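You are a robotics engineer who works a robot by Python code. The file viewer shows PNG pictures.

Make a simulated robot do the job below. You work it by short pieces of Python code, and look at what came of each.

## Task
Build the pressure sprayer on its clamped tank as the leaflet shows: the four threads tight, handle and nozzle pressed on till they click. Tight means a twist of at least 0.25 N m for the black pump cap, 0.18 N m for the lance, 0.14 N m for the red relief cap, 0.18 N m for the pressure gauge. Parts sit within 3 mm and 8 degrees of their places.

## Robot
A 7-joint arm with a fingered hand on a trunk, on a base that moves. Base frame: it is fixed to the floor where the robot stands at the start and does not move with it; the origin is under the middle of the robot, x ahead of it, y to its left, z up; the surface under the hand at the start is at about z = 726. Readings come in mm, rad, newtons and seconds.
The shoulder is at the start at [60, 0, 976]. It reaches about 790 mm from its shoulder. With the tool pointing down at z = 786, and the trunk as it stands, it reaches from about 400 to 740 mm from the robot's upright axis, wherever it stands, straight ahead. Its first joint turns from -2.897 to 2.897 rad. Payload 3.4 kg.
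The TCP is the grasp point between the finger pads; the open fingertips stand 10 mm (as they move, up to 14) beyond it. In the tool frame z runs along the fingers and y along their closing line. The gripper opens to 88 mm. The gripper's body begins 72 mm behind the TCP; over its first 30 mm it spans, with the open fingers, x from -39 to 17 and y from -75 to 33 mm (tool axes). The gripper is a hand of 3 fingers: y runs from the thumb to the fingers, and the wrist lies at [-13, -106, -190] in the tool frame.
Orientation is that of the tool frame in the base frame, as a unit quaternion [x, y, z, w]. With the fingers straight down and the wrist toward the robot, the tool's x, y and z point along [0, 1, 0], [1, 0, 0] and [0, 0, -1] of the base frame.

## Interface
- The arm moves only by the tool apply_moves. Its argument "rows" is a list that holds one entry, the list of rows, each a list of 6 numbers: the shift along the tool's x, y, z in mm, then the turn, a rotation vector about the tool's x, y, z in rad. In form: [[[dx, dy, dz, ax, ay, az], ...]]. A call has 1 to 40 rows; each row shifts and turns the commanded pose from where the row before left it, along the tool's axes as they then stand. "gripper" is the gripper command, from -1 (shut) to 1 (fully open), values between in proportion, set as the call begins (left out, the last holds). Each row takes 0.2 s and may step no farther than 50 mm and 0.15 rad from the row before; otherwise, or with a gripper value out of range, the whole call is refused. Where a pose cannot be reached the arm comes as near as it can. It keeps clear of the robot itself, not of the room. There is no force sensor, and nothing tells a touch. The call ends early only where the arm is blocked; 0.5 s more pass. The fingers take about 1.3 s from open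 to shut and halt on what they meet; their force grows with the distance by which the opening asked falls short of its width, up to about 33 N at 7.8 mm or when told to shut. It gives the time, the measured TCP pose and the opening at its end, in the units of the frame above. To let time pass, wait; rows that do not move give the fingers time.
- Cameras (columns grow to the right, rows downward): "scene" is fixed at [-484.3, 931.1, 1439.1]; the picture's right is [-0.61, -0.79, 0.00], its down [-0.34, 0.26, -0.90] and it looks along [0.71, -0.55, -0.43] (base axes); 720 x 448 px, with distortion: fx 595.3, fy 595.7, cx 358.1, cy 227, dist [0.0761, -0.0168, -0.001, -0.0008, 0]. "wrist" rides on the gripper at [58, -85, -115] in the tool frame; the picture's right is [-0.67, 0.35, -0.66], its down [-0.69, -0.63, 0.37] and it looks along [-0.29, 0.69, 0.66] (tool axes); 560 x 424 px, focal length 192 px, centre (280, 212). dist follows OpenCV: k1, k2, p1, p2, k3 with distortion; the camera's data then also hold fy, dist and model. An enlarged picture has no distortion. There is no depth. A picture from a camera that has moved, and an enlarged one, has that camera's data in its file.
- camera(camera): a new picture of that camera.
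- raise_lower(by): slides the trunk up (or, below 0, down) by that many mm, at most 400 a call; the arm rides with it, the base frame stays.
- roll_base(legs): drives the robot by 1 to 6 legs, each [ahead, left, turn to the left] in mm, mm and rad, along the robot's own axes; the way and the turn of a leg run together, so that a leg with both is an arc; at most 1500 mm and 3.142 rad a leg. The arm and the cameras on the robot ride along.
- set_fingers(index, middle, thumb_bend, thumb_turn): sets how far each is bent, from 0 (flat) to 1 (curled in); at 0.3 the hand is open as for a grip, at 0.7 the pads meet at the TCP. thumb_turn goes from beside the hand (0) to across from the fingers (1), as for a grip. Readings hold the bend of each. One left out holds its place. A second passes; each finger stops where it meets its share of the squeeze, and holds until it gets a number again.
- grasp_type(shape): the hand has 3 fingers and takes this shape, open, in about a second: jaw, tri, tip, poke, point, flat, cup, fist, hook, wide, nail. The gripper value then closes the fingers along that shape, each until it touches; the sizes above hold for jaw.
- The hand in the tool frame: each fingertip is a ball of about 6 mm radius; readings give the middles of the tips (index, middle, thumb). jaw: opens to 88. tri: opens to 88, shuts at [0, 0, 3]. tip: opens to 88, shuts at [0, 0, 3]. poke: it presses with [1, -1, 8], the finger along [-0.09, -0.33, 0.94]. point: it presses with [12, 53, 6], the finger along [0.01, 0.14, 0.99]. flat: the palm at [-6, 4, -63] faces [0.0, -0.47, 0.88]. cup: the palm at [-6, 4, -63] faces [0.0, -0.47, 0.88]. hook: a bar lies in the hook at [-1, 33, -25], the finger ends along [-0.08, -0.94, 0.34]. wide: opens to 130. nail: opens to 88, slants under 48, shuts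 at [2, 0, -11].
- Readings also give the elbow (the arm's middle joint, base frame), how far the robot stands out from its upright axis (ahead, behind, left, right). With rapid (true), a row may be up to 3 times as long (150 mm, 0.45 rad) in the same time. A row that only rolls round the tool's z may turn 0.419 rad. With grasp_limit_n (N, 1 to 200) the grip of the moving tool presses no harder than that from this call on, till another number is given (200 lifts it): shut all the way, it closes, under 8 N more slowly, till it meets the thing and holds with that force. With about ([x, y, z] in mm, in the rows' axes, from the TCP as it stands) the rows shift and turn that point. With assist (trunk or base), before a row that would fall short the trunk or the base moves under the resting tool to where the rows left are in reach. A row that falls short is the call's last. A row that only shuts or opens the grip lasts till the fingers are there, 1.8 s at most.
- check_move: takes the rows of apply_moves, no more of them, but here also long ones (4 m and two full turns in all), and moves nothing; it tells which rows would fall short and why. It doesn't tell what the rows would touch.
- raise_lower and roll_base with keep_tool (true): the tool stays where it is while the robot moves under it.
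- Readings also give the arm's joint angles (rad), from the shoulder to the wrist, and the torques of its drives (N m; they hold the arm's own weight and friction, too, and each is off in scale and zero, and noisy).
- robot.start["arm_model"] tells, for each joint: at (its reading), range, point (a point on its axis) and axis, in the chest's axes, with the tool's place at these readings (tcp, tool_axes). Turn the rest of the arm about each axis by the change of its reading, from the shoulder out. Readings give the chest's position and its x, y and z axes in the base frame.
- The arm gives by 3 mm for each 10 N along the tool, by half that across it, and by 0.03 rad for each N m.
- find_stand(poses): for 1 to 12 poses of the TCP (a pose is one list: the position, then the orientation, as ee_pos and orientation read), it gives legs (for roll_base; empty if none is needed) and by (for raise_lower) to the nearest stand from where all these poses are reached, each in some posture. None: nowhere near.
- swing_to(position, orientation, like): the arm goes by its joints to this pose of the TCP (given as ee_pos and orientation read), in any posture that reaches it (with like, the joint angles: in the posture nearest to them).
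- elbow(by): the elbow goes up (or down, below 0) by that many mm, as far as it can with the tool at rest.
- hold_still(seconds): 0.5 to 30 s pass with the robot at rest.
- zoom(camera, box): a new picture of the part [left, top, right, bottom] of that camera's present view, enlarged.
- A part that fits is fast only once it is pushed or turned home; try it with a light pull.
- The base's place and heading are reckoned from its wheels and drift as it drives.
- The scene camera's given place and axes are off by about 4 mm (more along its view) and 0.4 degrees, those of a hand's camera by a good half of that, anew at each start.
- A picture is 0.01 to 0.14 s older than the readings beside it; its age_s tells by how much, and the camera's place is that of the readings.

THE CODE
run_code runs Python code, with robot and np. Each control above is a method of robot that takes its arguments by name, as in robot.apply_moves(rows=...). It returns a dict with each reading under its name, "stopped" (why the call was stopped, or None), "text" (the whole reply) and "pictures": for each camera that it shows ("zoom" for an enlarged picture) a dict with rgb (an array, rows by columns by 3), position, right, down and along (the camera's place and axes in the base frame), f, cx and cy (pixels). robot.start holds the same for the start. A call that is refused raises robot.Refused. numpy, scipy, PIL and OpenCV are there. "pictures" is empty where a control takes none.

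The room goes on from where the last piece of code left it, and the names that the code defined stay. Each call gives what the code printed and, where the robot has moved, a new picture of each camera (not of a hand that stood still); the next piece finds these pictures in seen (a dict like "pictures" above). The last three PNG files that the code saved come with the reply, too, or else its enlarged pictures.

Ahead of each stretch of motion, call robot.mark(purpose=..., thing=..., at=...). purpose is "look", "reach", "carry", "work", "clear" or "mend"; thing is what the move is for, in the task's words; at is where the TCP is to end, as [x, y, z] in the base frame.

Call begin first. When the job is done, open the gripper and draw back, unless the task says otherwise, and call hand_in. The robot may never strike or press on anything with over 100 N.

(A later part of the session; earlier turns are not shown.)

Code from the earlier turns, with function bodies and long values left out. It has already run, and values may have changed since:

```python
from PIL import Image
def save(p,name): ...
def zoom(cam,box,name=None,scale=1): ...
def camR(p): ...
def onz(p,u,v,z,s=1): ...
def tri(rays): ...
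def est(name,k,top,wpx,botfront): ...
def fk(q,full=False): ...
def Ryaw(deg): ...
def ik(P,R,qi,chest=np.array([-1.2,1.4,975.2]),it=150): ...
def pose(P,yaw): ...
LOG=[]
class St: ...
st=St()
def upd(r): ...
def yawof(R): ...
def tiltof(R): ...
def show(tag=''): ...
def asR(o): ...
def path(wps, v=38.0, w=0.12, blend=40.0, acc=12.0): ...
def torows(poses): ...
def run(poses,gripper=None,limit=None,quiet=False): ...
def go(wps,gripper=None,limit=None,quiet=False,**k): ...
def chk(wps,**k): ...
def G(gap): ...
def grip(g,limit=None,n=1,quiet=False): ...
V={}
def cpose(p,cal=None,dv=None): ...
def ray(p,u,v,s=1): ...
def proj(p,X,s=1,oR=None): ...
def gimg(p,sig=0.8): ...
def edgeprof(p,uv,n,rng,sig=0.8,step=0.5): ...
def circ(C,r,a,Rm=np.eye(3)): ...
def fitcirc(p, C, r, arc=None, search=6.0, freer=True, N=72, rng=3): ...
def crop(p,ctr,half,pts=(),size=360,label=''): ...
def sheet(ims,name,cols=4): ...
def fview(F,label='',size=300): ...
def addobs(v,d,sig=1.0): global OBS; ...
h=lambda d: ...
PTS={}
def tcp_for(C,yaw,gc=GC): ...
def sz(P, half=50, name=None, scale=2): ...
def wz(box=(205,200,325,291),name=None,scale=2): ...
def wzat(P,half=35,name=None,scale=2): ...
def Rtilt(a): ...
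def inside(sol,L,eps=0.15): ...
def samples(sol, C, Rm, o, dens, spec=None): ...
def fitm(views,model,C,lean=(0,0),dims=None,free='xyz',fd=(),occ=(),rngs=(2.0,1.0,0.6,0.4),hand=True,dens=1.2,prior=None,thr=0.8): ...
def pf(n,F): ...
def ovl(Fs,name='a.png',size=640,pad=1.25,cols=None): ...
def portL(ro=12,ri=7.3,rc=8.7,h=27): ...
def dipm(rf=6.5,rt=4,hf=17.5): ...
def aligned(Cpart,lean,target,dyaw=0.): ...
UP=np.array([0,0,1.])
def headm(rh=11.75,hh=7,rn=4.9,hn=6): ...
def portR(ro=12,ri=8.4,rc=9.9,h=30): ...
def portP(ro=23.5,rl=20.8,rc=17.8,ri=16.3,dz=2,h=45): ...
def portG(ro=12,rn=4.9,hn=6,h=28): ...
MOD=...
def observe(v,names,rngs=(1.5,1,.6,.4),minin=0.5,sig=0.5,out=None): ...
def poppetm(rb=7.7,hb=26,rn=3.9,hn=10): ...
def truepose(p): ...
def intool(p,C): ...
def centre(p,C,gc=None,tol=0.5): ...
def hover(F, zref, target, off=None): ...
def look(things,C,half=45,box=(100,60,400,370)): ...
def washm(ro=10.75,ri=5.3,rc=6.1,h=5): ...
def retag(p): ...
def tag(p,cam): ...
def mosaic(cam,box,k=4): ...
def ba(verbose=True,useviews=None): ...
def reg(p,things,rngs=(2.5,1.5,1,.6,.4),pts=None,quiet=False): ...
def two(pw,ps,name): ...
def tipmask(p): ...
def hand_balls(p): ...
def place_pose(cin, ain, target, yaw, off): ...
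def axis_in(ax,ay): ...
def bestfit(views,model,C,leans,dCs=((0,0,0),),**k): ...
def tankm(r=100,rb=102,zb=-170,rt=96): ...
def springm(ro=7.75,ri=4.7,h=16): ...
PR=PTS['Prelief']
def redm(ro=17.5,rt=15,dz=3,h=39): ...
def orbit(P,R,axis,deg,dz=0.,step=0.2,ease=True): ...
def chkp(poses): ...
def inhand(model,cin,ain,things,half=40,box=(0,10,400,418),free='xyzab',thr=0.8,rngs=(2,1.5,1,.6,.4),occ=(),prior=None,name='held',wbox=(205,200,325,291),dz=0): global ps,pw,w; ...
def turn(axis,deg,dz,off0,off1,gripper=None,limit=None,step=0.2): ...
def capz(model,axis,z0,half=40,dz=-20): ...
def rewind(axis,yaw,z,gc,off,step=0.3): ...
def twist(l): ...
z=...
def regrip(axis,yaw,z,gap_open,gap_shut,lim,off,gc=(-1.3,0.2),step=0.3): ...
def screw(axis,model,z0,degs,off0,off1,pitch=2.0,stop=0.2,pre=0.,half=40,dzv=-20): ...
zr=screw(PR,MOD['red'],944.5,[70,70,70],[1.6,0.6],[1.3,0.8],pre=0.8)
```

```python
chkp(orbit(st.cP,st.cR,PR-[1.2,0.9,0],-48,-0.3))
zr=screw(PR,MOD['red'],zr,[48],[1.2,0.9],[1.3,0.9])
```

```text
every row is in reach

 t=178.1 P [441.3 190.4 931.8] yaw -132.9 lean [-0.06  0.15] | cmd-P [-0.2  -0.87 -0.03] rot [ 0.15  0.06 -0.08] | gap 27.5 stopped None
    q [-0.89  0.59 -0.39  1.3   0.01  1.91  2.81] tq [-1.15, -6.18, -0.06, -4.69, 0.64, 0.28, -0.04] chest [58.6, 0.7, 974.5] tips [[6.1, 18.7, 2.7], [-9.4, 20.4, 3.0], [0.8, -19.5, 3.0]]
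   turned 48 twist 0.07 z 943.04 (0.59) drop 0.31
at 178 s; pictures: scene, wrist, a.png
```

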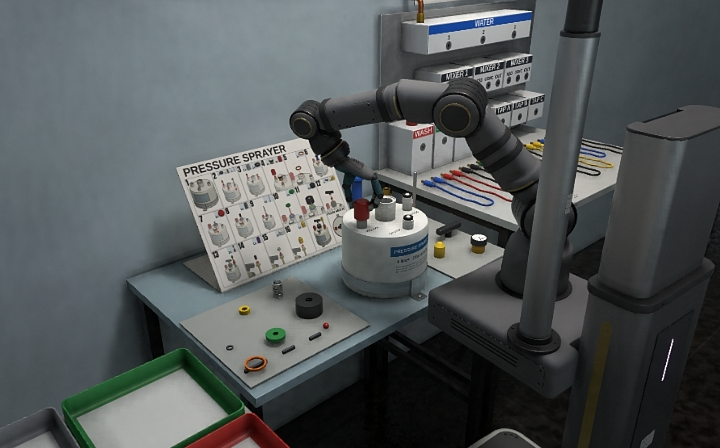

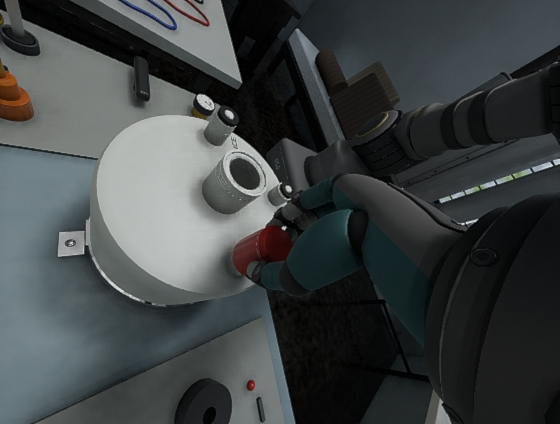

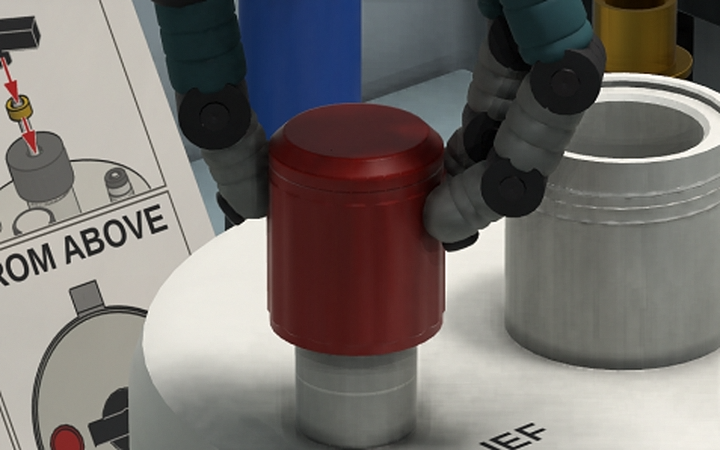

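```python
regrip(PR,110,932.5,47,25,14,[1.5,0.8,0])
zr=screw(PR,MOD['red'],zr,[60,60,60,50],[1.5,0.8],[1.2,0.9],pre=0.5,stop=0.16)
```

```text
t=185.9 P [438.6 191.3 931.9] yaw 110.4 lean [ 0.02 -0.11] | cmd-P [ 0.05 -1.7   0.6 ] rot [-0.11 -0.02 -0.39] | gap 26.0 stopped None
    q [-2.27 -0.88 -1.55  1.81 -0.28  1.14 -1.21] tq [0.16, 4.91, 4.85, -3.97, 0.26, -0.29, 0.05] chest [58.3, 0.1, 976.2] tips [[6.0, 17.0, 3.1], [-9.1, 18.7, 2.8], [0.7, -21.4, 1.9]]
 t=188.2 P [440.9 192.6 929.6] yaw 49.9 lean [-0. -0.] | cmd-P [-2.14 -1.71  2.07] rot [0.   0.   0.13] | gap 26.6 stopped None
    q [-1.56 -0.37 -1.05  2.23 -0.13  0.5  -0.33] tq [0.79, 0.61, 1.15, -4.21, -0.05, 0.07, 0.0] chest [58.3, 0.5, 976.2] tips [[5.2, 18.2, 3.7], [-10.3, 19.5, 2.5], [0.7, -21.4, 1.9]]
   turned 60 twist 0.02 z 942.74 (0.58) drop 0.30
 t=190.5 P [442.7 192.2 929.5] yaw -10.0 lean [ 0.15 -0.18] | cmd-P [-2.71 -0.71  1.83] rot [-0.18 -0.15 -0.02] | gap 26.8 stopped None
    q [-0.89 -0.12 -0.14  2.19 -0.75  0.8   1.38] tq [-0.03, -2.19, 0.38, -3.33, 0.02, 0.56, 0.0] chest [58.2, 0.5, 976.2] tips [[5.2, 18.2, 3.7], [-8.5, 19.4, 3.0], [0.7, -21.4, 1.9]]
   turned 120 twist 0.10 z 942.34 (0.74) drop 0.40
 t=192.6 P [443.1 191.5 930.4] yaw -70.1 lean [0.19 0.27] | cmd-P [-1.91 -0.72  0.6 ] rot [ 0.27 -0.19  0.08] | gap 26.9 stopped None
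    q [-0.98  0.27 -0.2   1.74 -0.53  1.46  2.15] tq [-0.8, -5.28, 0.34, -5.48, 0.09, 0.42, 0.0] chest [58.5, 0.4, 975.9] tips [[5.7, 16.7, 3.0], [-8.5, 19.4, 3.0], [0.7, -21.4, 1.9]]
   turned 180 twist 0.06 z 942.09 (0.60) drop 0.25
 t=194.5 P [443.3 190.  930.3] yaw -119.8 lean [0.42 0.24] | cmd-P [-1.97 -0.35  0.42] rot [ 0.24 -0.42 -0.2 ] | gap 26.9 stopped None
    q [-0.88  0.54 -0.3   1.36 -0.13  1.84  2.67] tq [-0.56, -6.05, 0.1, -5.39, 0.55, 0.24, -0.02] chest [58.4, 0.2, 976.0] tips [[6.3, 17.8, 4.4], [-8.5, 19.4, 3.0], [0.7, -21.4, 1.9]]
   turned 230 twist 0.08 z 941.80 (0.65) drop 0.29
at 195 s; pictures: scene, wrist, a.png
```

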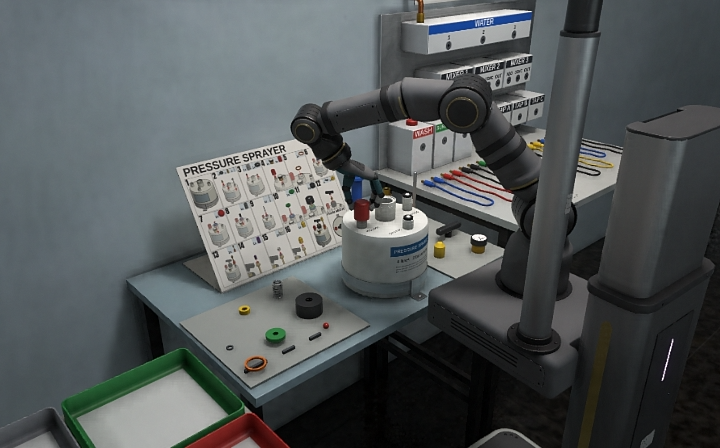

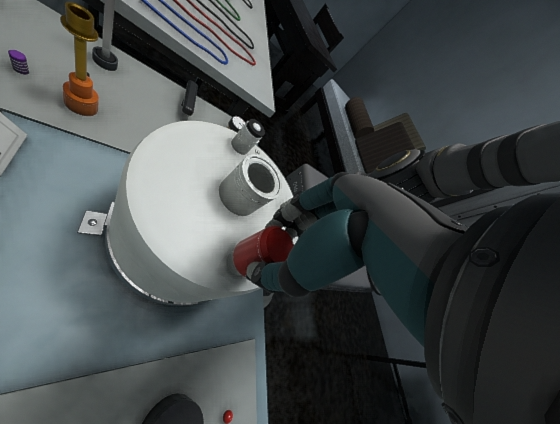

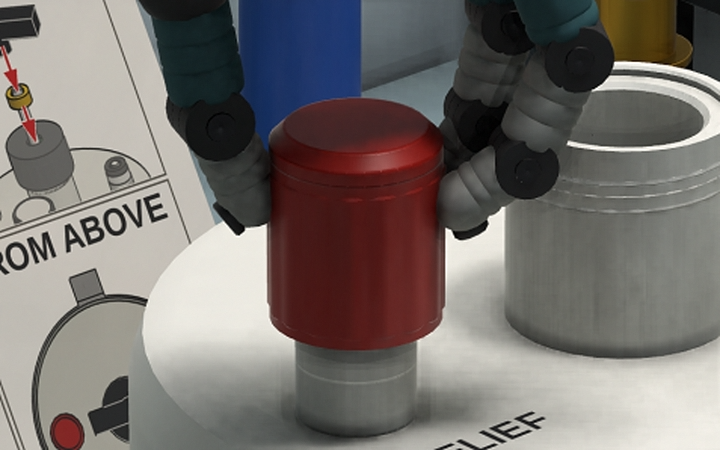

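```python
regrip(PR,110,931.5,47,25,14,[1.4,0.9,0])
zr=screw(PR,MOD['red'],zr,[70,60,50,50],[1.4,0.9],[1.4,0.9],pre=0.3,stop=0.16)
```

```text
t=202.4 P [440.  190.4 930.3] yaw 110.3 lean [ 0.25 -0.07] | cmd-P [-1.25 -0.9   1.2 ] rot [-0.07 -0.25 -0.28] | gap 27.0 stopped None
    q [-2.27 -0.81 -1.6   1.81 -0.2   1.13 -1.27] tq [-0.35, 4.45, 5.15, -4.51, 0.49, -0.95, 0.01] chest [59.3, -0.3, 975.1] tips [[4.3, 19.0, 2.8], [-8.7, 19.7, 3.6], [-0.2, -21.3, 2.2]]
 t=204.9 P [438.9 193.1 930.7] yaw 40.1 lean [-0. -0.] | cmd-P [ 0.01 -2.1   0.11] rot [ 0.   0.  -0.1] | gap 25.8 stopped None
    q [-1.3  -0.29 -0.78  2.26 -0.14  0.45 -0.12] tq [0.44, -1.1, 0.91, -5.46, -0.06, -0.51, 0.02] chest [59.0, 0.2, 975.1] tips [[6.4, 19.1, 3.1], [-9.7, 19.9, 3.0], [0.0, -20.2, 3.7]]
   turned 70 twist 0.03 z 941.40 (0.64) drop 0.40
 t=207.2 P [441.7 196.9 930.3] yaw -19.4 lean [-0.35 -0.11] | cmd-P [-1.54 -5.48  0.18] rot [-0.1   0.35 -0.62] | gap 27.1 stopped None
    q [-0.83 -0.06 -0.05  2.13 -0.76  0.91  1.56] tq [2.4, -3.18, -2.28, -2.52, -0.37, 2.97, -0.05] chest [59.1, 2.2, 976.3] tips [[5.7, 16.6, 2.0], [-8.9, 20.9, 3.4], [0.9, -19.2, 1.5]]
   turned 130 twist 0.41 z 941.25 (0.77) drop 0.15
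at 207 s; pictures: scene, wrist, a.png
```

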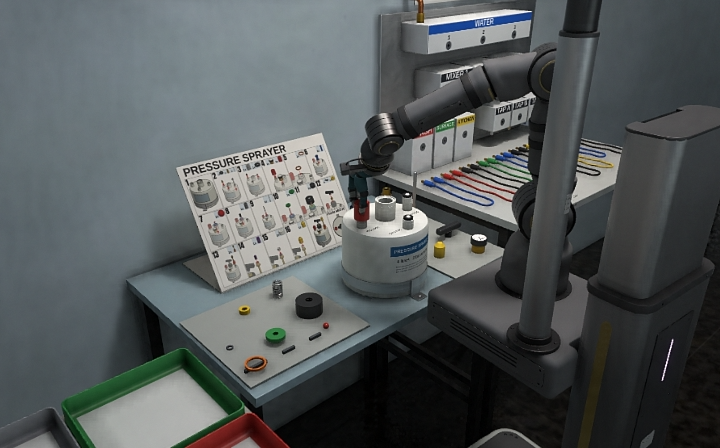

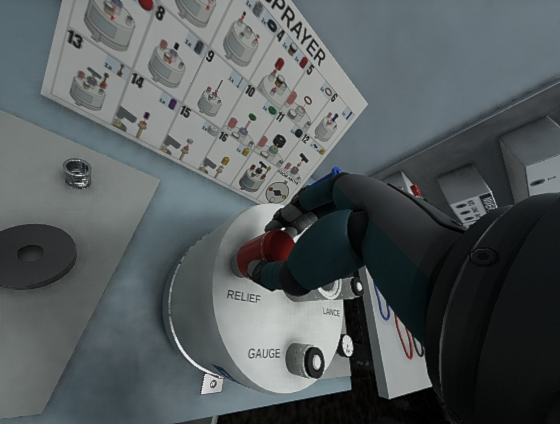

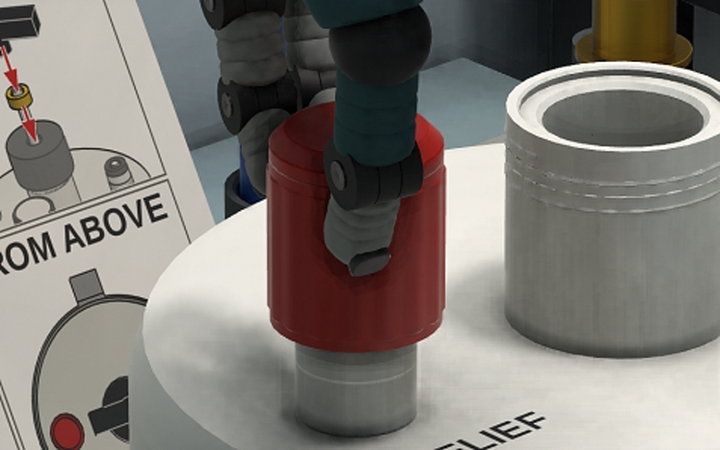

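```python
def wrench(l1,l0,at):
    q=np.array(l1['joint angles']);p,R,pts,axs=fk(q,True);c=np.array(l1['chest position'])
    pt=p+(np.asarray(at)-np.array(l1['ee_pos']))
    J=np.c_[np.cross(axs,pt-pts)/1000,axs];sg=np.array([.3,.35,.3,.3,.08,.1,.03])
    d=np.array(l1['joint torques'])-np.array(l0['joint torques']);A=J/sg[:,None]
    W=np.linalg.lstsq(A,d/sg,rcond=None)[0];return W,np.sqrt(np.diag(np.linalg.inv(A.T@A)))
l1=dict(LOG[-1])
robot.mark(purpose='clear',thing='red relief cap',at=(st.cP+45*UP).tolist())
grip(G(50));print(wrench(l1,LOG[-1],np.r_[PR[:2],928]))
print(capz(MOD['red'],PR,941.3)[:2])
PTS['Ered']=np.r_[PR[:2],941.25];MOD['Ered']=MOD['red']
def gaugem(ro=21,hh=15,rb=17,h=39): return [(0,ro,-hh,-0.7,'tsb'),(0,rb,-h,-hh,'sb')]
V['s5']=sz(PTS['gauge']-15*UP,50,'a.png')
Fg=fitm([V['w1'],V['s2'],V['s5'],V['w0b']],gaugem,PTS['gauge'],dims=dict(ro=21,hh=15,rb=17,h=39),fd=('ro','hh','rb','h'),rngs=(2.5,1.5,1,.6,.4),hand=False);pf('gauge',Fg);ovl([Fg],'b.png',400)
```

```text
t=208.6 P [441.1 192.5 930.3] yaw -19.8 lean [-0.07  0.09] | cmd-P [-0.94 -1.08  0.18] rot [ 0.09  0.07 -0.21] | gap 49.5 stopped None
    q [-0.84 -0.07 -0.05  2.13 -0.76  0.92  1.56] tq [0.01, -3.42, -0.04, -5.52, -0.26, -0.08, 0.0] chest [58.8, 0.9, 976.2] tips [[4.7, 30.9, 4.6], [-8.8, 31.4, 2.6], [0.3, -30.9, 2.8]]
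(array([-6.3 , -8.72,  1.52, -0.62, -0.28, -0.72]), array([1.35, 1.34, 0.82, 0.27, 0.3 , 0.19]))
(np.float64(941.2594833536191), 0.79)
gauge C [ 396.02 -156.78  765.34] lean [0. 0.] {'ro': 20.85, 'hh': 15.81, 'rb': 16.66, 'h': 38.03} inl [0.84, 0.69, 0.79, 0.41]
at 209 s; pictures: scene, wrist, a.png, b.png
```

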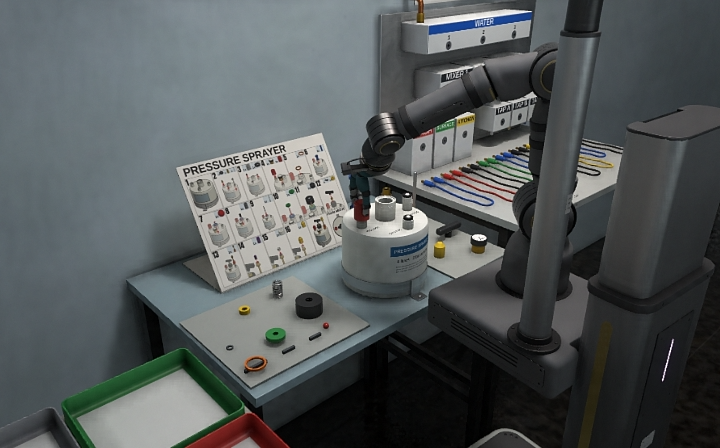

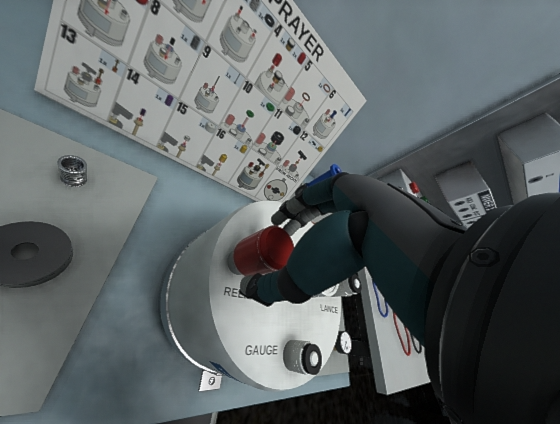

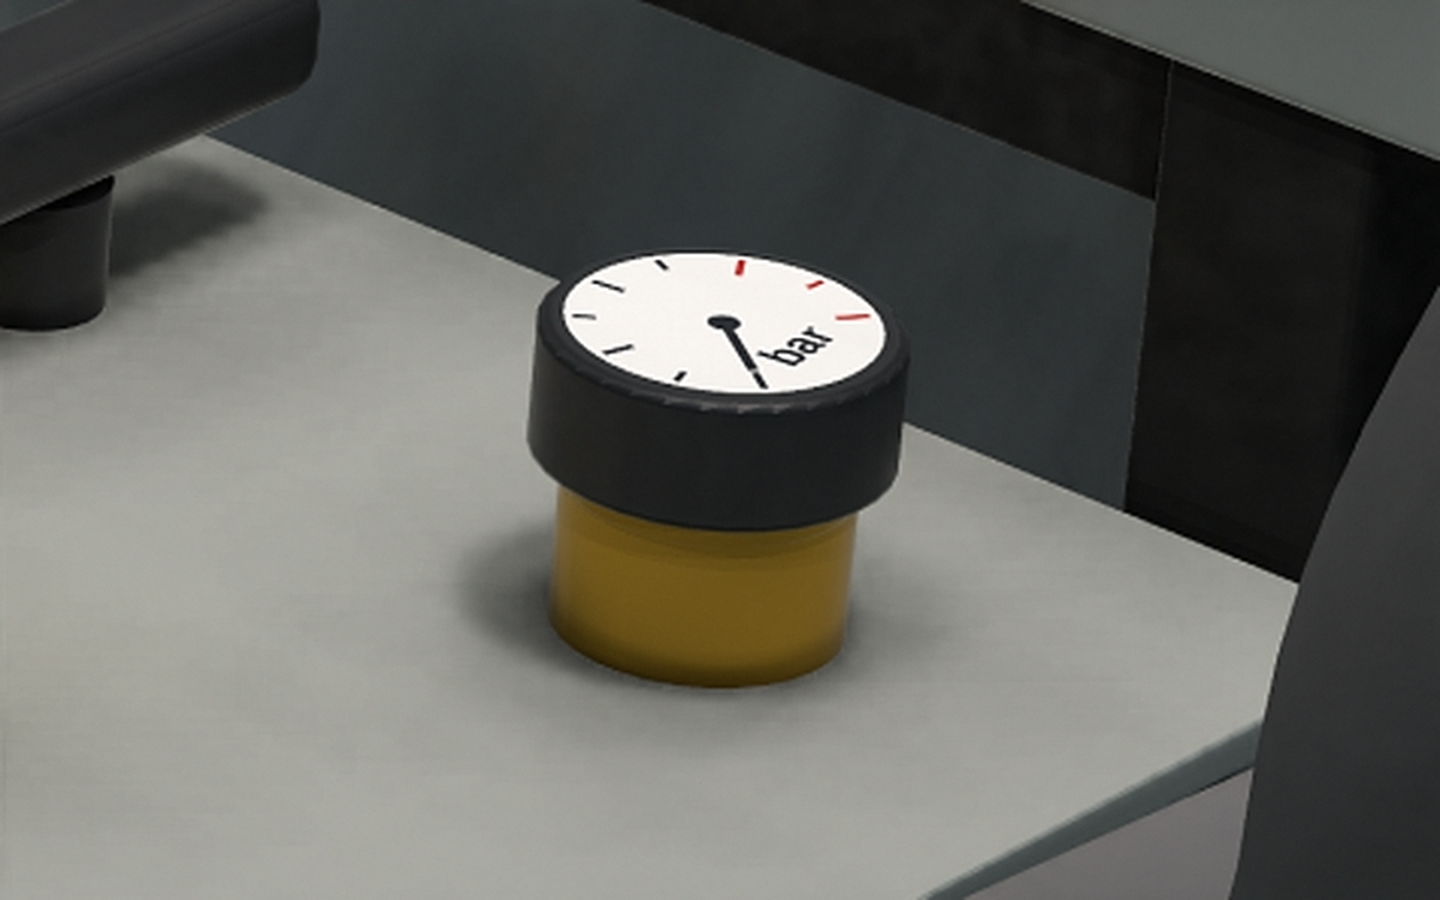

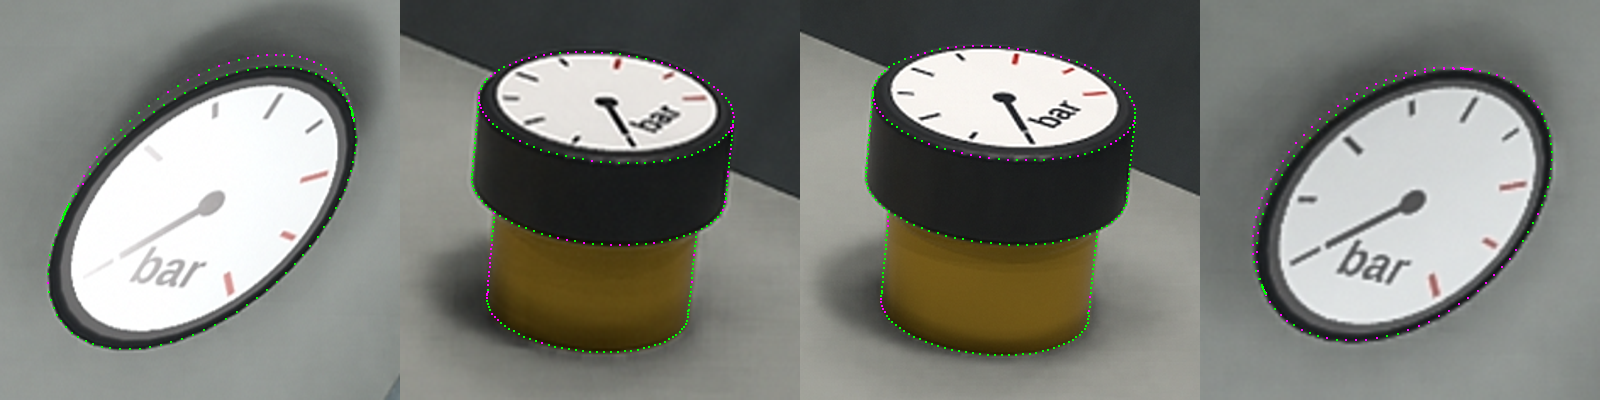

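```python
GA=Fg['C'].copy();MOD['gauge']=gaugem(20.85,15.8,16.66,38.3)
print('neighbour corner',onz(V['s2'],1045,770,801),onz(V['s2'],228,458,801))
GC=np.array([-1.3,0.2,2.7]);T=tcp_for(GA-8*UP,50,GC)-[0.5,0,1]
robot.mark(purpose='reach',thing='pressure gauge',at=T.tolist())
wp=[(st.cP+[0,0,52],-12,25),((455,60,1005),35),((405,-130,930),50),(T+[0,0,75],50)]
chk(wp,blend=[25,60,50])
go(wp,blend=[25,60,50],gripper=G(58),limit=20)
r=robot.raise_lower(by=-45);upd(r);st.cP=st.cP-45*UP;show()
w=mosaic('wrist',[0,10,400,418]);Image.fromarray(w['rgb']).resize((1100,1100)).save('a.png')
```

```text
neighbour corner [ 357.15 -222.41  801.  ] [ 873.06 -196.95  801.  ]
20 every row is in reach
fingertips at the last pose, as now bent (base frame): [[412.0, -128.0, 829.0], [422.0, -137.0, 830.0], [376.0, -179.0, 830.0]]
 t=213.1 P [ 395.2 -155.2  833.2] yaw 50.0 lean [ 0.22 -0.08] | cmd-P [-0.8  -0.9   0.84] rot [-0.08 -0.22 -0.01] | gap 57.9 stopped None
    q [-1.06 -1.19 -1.56  2.16 -0.68  0.98 -1.05] tq [0.48, 4.82, 4.83, -1.46, 0.26, -0.39, -0.01] chest [58.6, 0.2, 975.8] tips [[5.6, 35.4, 3.3], [-8.5, 35.2, 2.8], [0.1, -35.3, 3.5]]
 t=214.3 P [ 395.5 -155.8  788.9] yaw 50.0 lean [0.15 0.07] | cmd-P [-1.1  -0.3   0.14] rot [ 0.07 -0.15 -0.01] | gap 57.9 stopped None
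    q [-1.06 -1.18 -1.55  2.16 -0.67  0.98 -1.05] tq [0.22, 4.75, 4.85, -1.71, 0.26, -0.41, 0.0] chest [58.6, -0.1, 932.3] tips [[5.6, 35.4, 3.3], [-8.5, 35.2, 2.8], [0.1, -35.3, 3.5]]
at 214 s; pictures: scene, wrist, a.png
```

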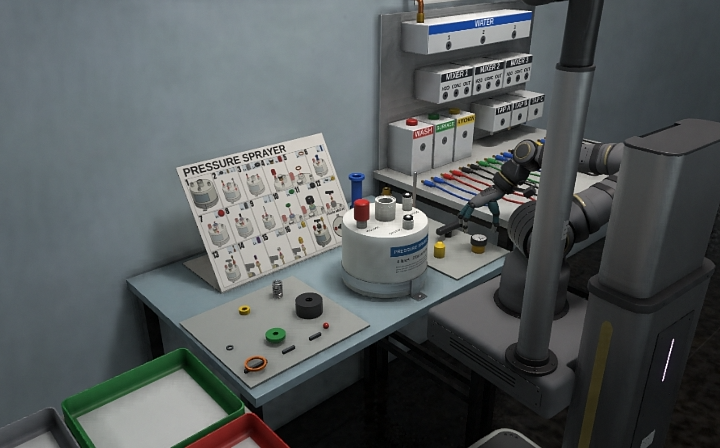

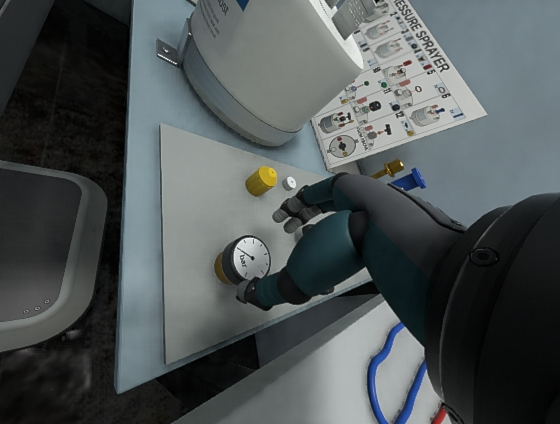

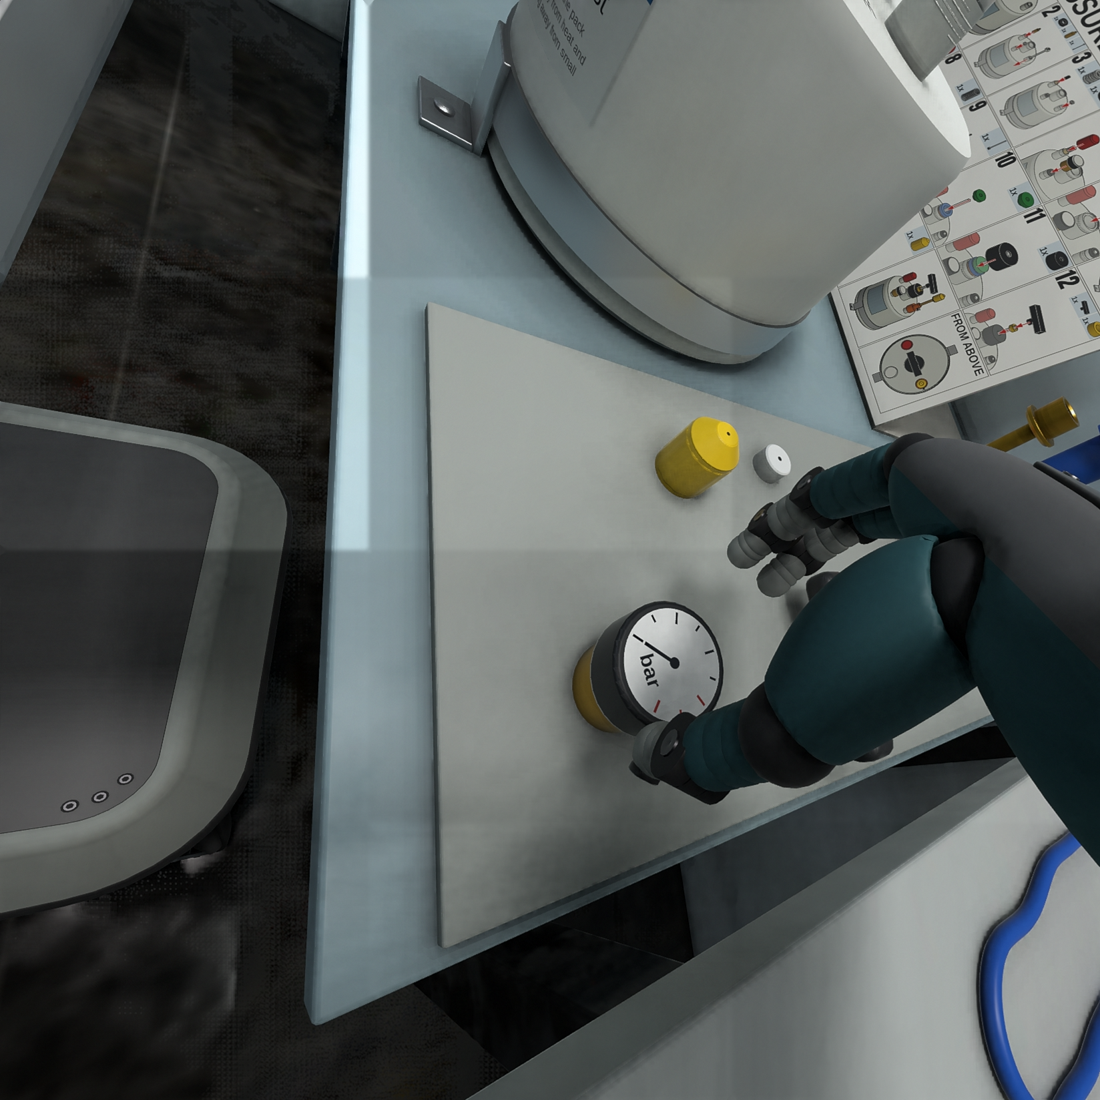

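```python
show()
print({k:np.round(v,1).tolist() for k,v in PTS.items()})
print(MOD)
```

```text
 t=214.3 P [ 395.5 -155.8  788.9] yaw 50.0 lean [0.15 0.07] | cmd-P [-1.1  -0.3   0.14] rot [ 0.07 -0.15 -0.01] | gap 57.9 stopped None
    q [-1.06 -1.18 -1.55  2.16 -0.67  0.98 -1.05] tq [0.22, 4.75, 4.85, -1.71, 0.26, -0.41, 0.0] chest [58.6, -0.1, 932.3] tips [[5.6, 35.4, 3.3], [-8.5, 35.2, 2.8], [0.1, -35.3, 3.5]]
{'blue': [746.0, -32.5, 860.9], 'dip': [752.6, -142.7, 909.4], 'gauge': [395.9, -157.1, 765.2], 'lance': [625.9, -39.9, 856.9], 'leafb': [840.2, 47.6, 723.5], 'leafbr': [649.6, 36.6, 724.5], 'matRbl': [802.1, 20.0, 726.3], 'matRbr': [815.3, -190.6, 726.3], 'nozzle': [438.1, -58.2, 765.1], 'ntab': [875.3, -198.6, 799.9], 'purple': [686.8, -52.4, 749.3], 'rod': [633.0, -149.6, 876.3], 'tabbr': [874.9, -192.0, 720.8], 'white': [501.6, -40.4, 739.1], 'Pgauge': [373.9, 114.6, 909.0], 'Ppump': [445.8, 119.1, 925.9], 'Prelief': [441.3, 191.0, 910.9], 'ball': [356.4, 352.2, 733.7], 'bolt': [329.9, 111.8, 725.3], 'cap': [429.2, 344.6, 758.1], 'green': [386.0, 453.6, 743.0], 'grey': [419.7, 537.6, 730.2], 'matLbl': [565.8, 578.7, 726.3], 'matLbr': [584.3, 288.2, 726.3], 'matLfl': [293.2, 561.0, 726.3], 'matLfr': [311.6, 271.0, 726.2], 'poppet': [327.2, 441.3, 763.1], 'red': [488.7, 521.9, 766.0], 'ring': [335.0, 527.6, 738.9], 'springL': [526.8, 364.1, 762.5], 'springS': [444.8, 461.3, 742.4], 'washA': [465.6, 423.1, 731.9], 'washB': [437.3, 514.3, 731.9], 'yellow': [514.0, 454.7, 737.0], 'Plance': [450.4, 47.2, 905.9], 'matRfl': [329.1, -8.4, 726.3], 'Ered': [441.3, 191.0, 941.2]}
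{'Prelief': [(9.9, 12, -1.4, 0, 'tis'), (8.35, 12, -30, -1.4, 'is')], 'Ppump': [(21.3, 23.5, -1.9, 0, 'tis'), (17.5, 23.5, -3.3, -1.9, 'i'), (16.2, 23.5, -45, -3.3, 'is')], 'Pgauge': [(0, 3.9000000000000004, -1, 0, 't'), (0, 4.9, -6, -1, 'bs'), (0, 12, np.float64(-28.015948206738944), -7, 'tsb')], 'Plance': [(8.95, 12, -1.4, 0, 'tis'), (7.45, 12, -25, -1.4, 'ibs')], 'green': [(5.3, 19.9, -8, 0, 'tis')], 'ring': [(16.6, 19.9, -4, 0, 'tbs')], 'yellow': [(6.3, 11.4, -10, 0, 'tbs')], 'cap': [(7.7, 28.85, -30, 0, 'tis')], 'blue': [(13.3, 22.4, -7, 0, 'tibs')], 'poppet': [(0, 3.1599999999999997, -0.9, 0, 't'), (0, 4.06, -10, -0.9, 'bs'), (0, 7.56, -34.5, -10.3, 'tsb')], 'washA': [(6.4, 10.65, -0.8, 0, 'ts'), (5.7, 10.65, -4.0, -0.8, 'isj'), (6.4, 10.65, -4.8, -4.0, 'b')], 'washB': [(6.4, 10.65, -0.8, 0, 'ts'), (5.7, 10.65, -4.0, -0.8, 'isj'), (6.4, 10.65, -4.8, -4.0, 'b')], 'head': [(0, 11.2, -7.9, 0, 'tbs'), (0, 4.8, 0, 5.3, 'bs'), (0, 3.9, 5.3, 6.1, 't'), (0, 3.95, -30, -7.9, 's')], 'springS': [(4.62, 7.63, -15.6, 0, 'tisb')], 'red': [(0, 14, -2.8, 0, 't'), (0, 17.2, -39.6, -2.8, 'tsb')], 'Ered': [(0, 14, -2.8, 0, 't'), (0, 17.2, -39.6, -2.8, 'tsb')], 'gauge': [(0, 20.85, -15.8, -0.7, 'tsb'), (0, 16.66, -38.3, -15.8, 'sb')]}
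at 214 s; pictures: none, as the robot has not moved
```

```python
k=1648/1100
w=mosaic('wrist',[0,10,400,418])
reg(w,[],pts={'nozzle':(729*k,434*k),'white':(779.5*k,458*k),'matRfl':(428*k,304*k),'bolt':(444*k,108*k)})
pw=wz((190,160,330,266));pw['dv']=w['dv'];ps=sz(GA-15*UP,45)
F=fitm([pw,ps],MOD['gauge'],GA,free='xyz');pf('gauge',F);print(intool(pw,F['C']))
ovl([F],'a.png');save(w,'b.png')
```

```text
reg [] res 2.9 true-ee [-0.45  1.19  0.68] true-cmd [0.65 1.48 0.55] [-0.03  0.13 -0.04]
gauge C [ 395.92 -156.53  765.63] lean [0. 0.] {} inl [0.36, 0.8]
[-1.94 -0.87 23.95]
at 214 s; pictures: a.png, b.png
```

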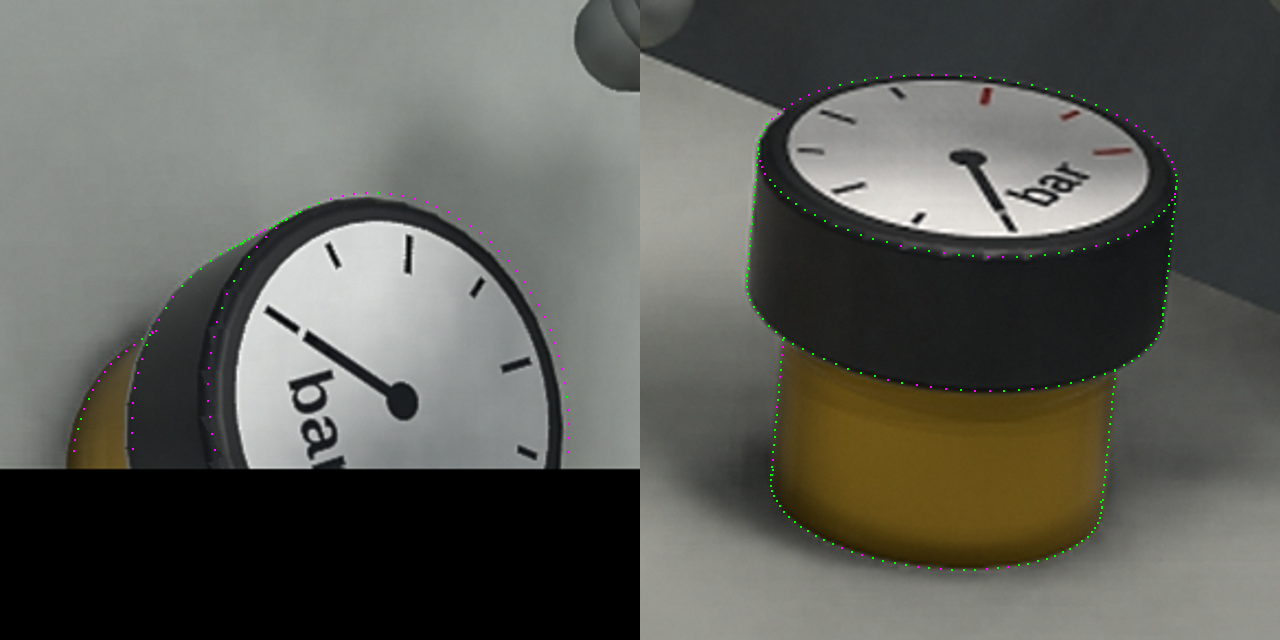

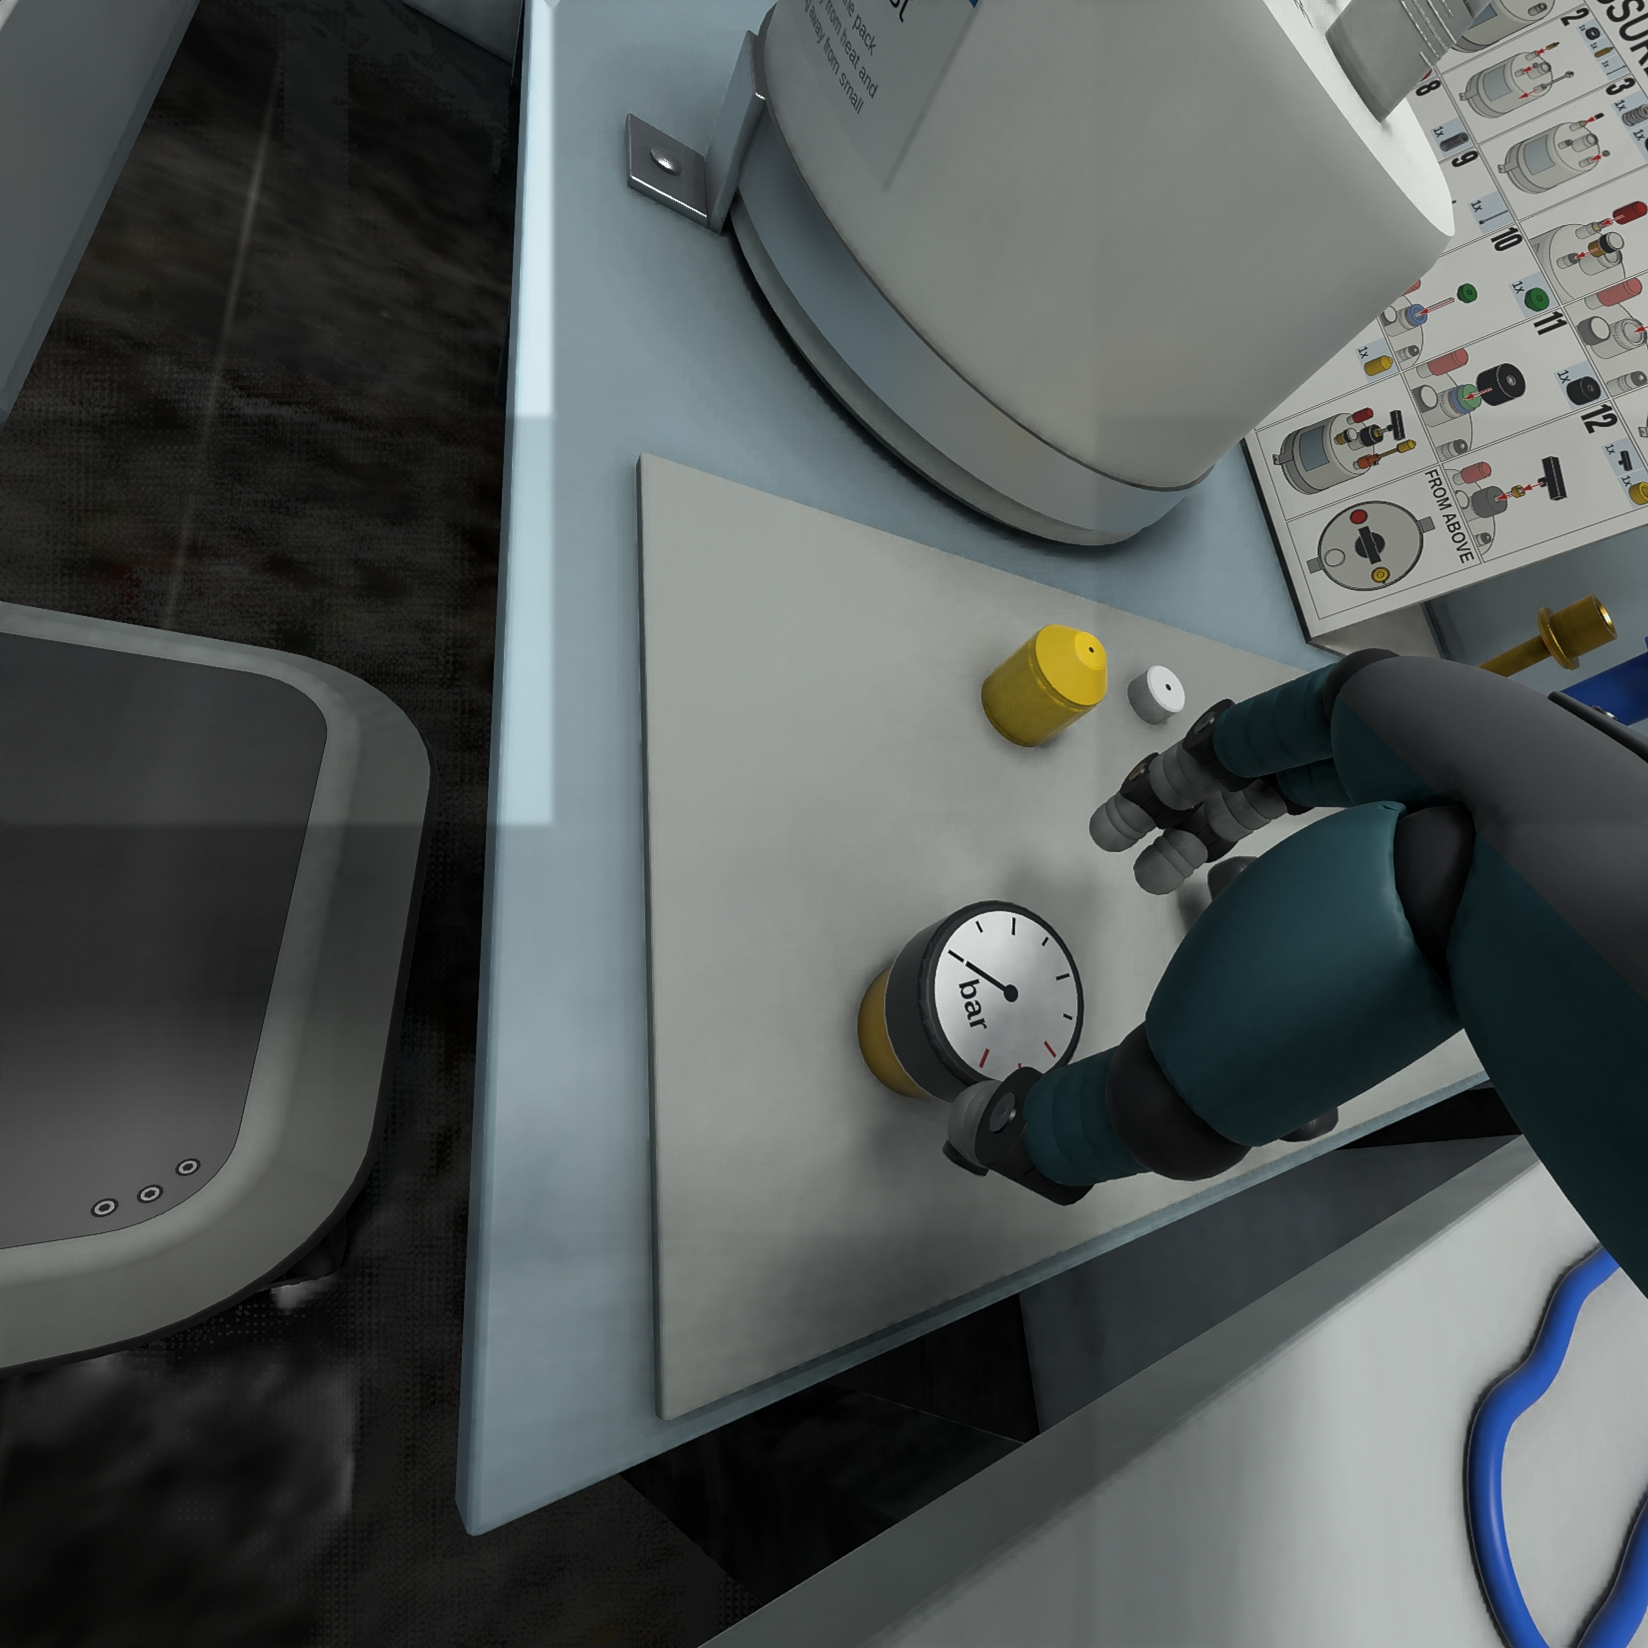

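```python
p=robot.zoom(camera='scene',box=[330,150,530,274])['pictures']['zoom'];save(p,'a.png')
ps2=sz(st.P+np.array([0,0,40]),110,'b.png')
print(st.r.keys())
```

```text
dict_keys(['stopped', 'text', 'time', 'ee_pos', 'orientation', 'finger_gap', 'shape', 'bend', 'fingertips', 'joint angles', 'joint torques', 'elbow', 'trunk travel left (down, up)', 'robot x, y, heading', 'stands out', 'chest position', 'chest axes', 'pictures'])
at 214 s; pictures: a.png, b.png
```

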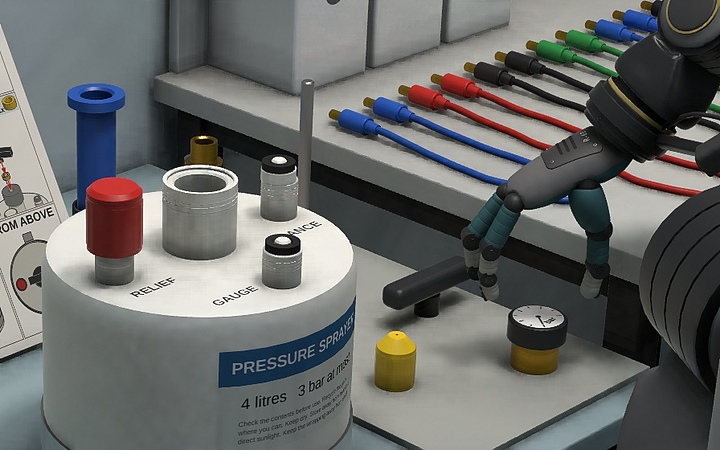

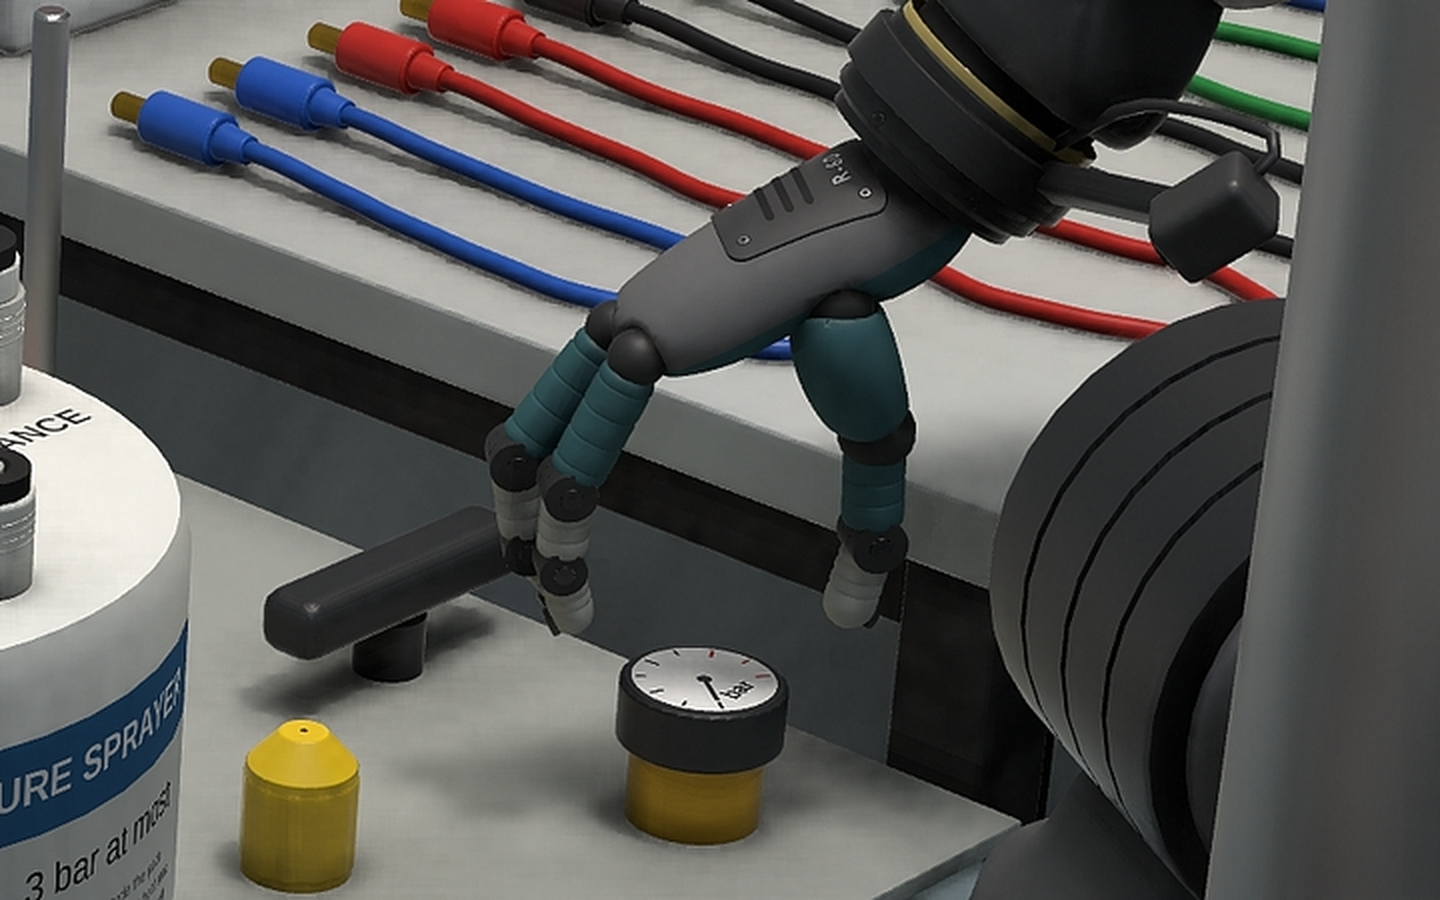

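```python
d=st.cR@(np.array([-1.94,-0.87,0])-np.array([-1.1,0.3,0]))
T=st.cP+d+np.array([0,0,-29.0])
go([(T,50,15)],quiet=True)
grip(G(35.0),limit=14)
F=inhand(MOD['gauge'],(-1.1,0.3,-5),(0,0,-1),[],half=40,dz=-15,wbox=(195,190,335,296));ovl([F],'a.png')
```

```text
t=217.0 P [ 394.  -157.5  761. ] yaw 50.1 lean [-0. -0.] | cmd-P [ 0.29 -0.03 -0.96] rot [ 0.    0.   -0.12] | gap 35.9 stopped None
    q [-1.07 -1.2  -1.64  2.17 -0.72  0.92 -1.08] tq [0.16, 4.78, 5.17, -1.19, 0.25, -0.29, 0.01] chest [58.6, -0.2, 932.4] tips [[6.5, 24.4, 3.2], [-9.1, 24.8, 3.3], [-0.6, -22.9, 2.5]]
reg [] res -1.0 true-ee [-0.07  0.31 -0.59] true-cmd [-0.36  0.34  0.37] [0.06 0.08 0.1 ]
held C [ 396.94 -157.15  765.  ] lean [ 0.6  -0.59] {} inl [0.48, 0.62]
   in tool [-2.27  1.96 -4.6 ] [-0.74 -0.08]
at 217 s; pictures: scene, wrist, a.png
```

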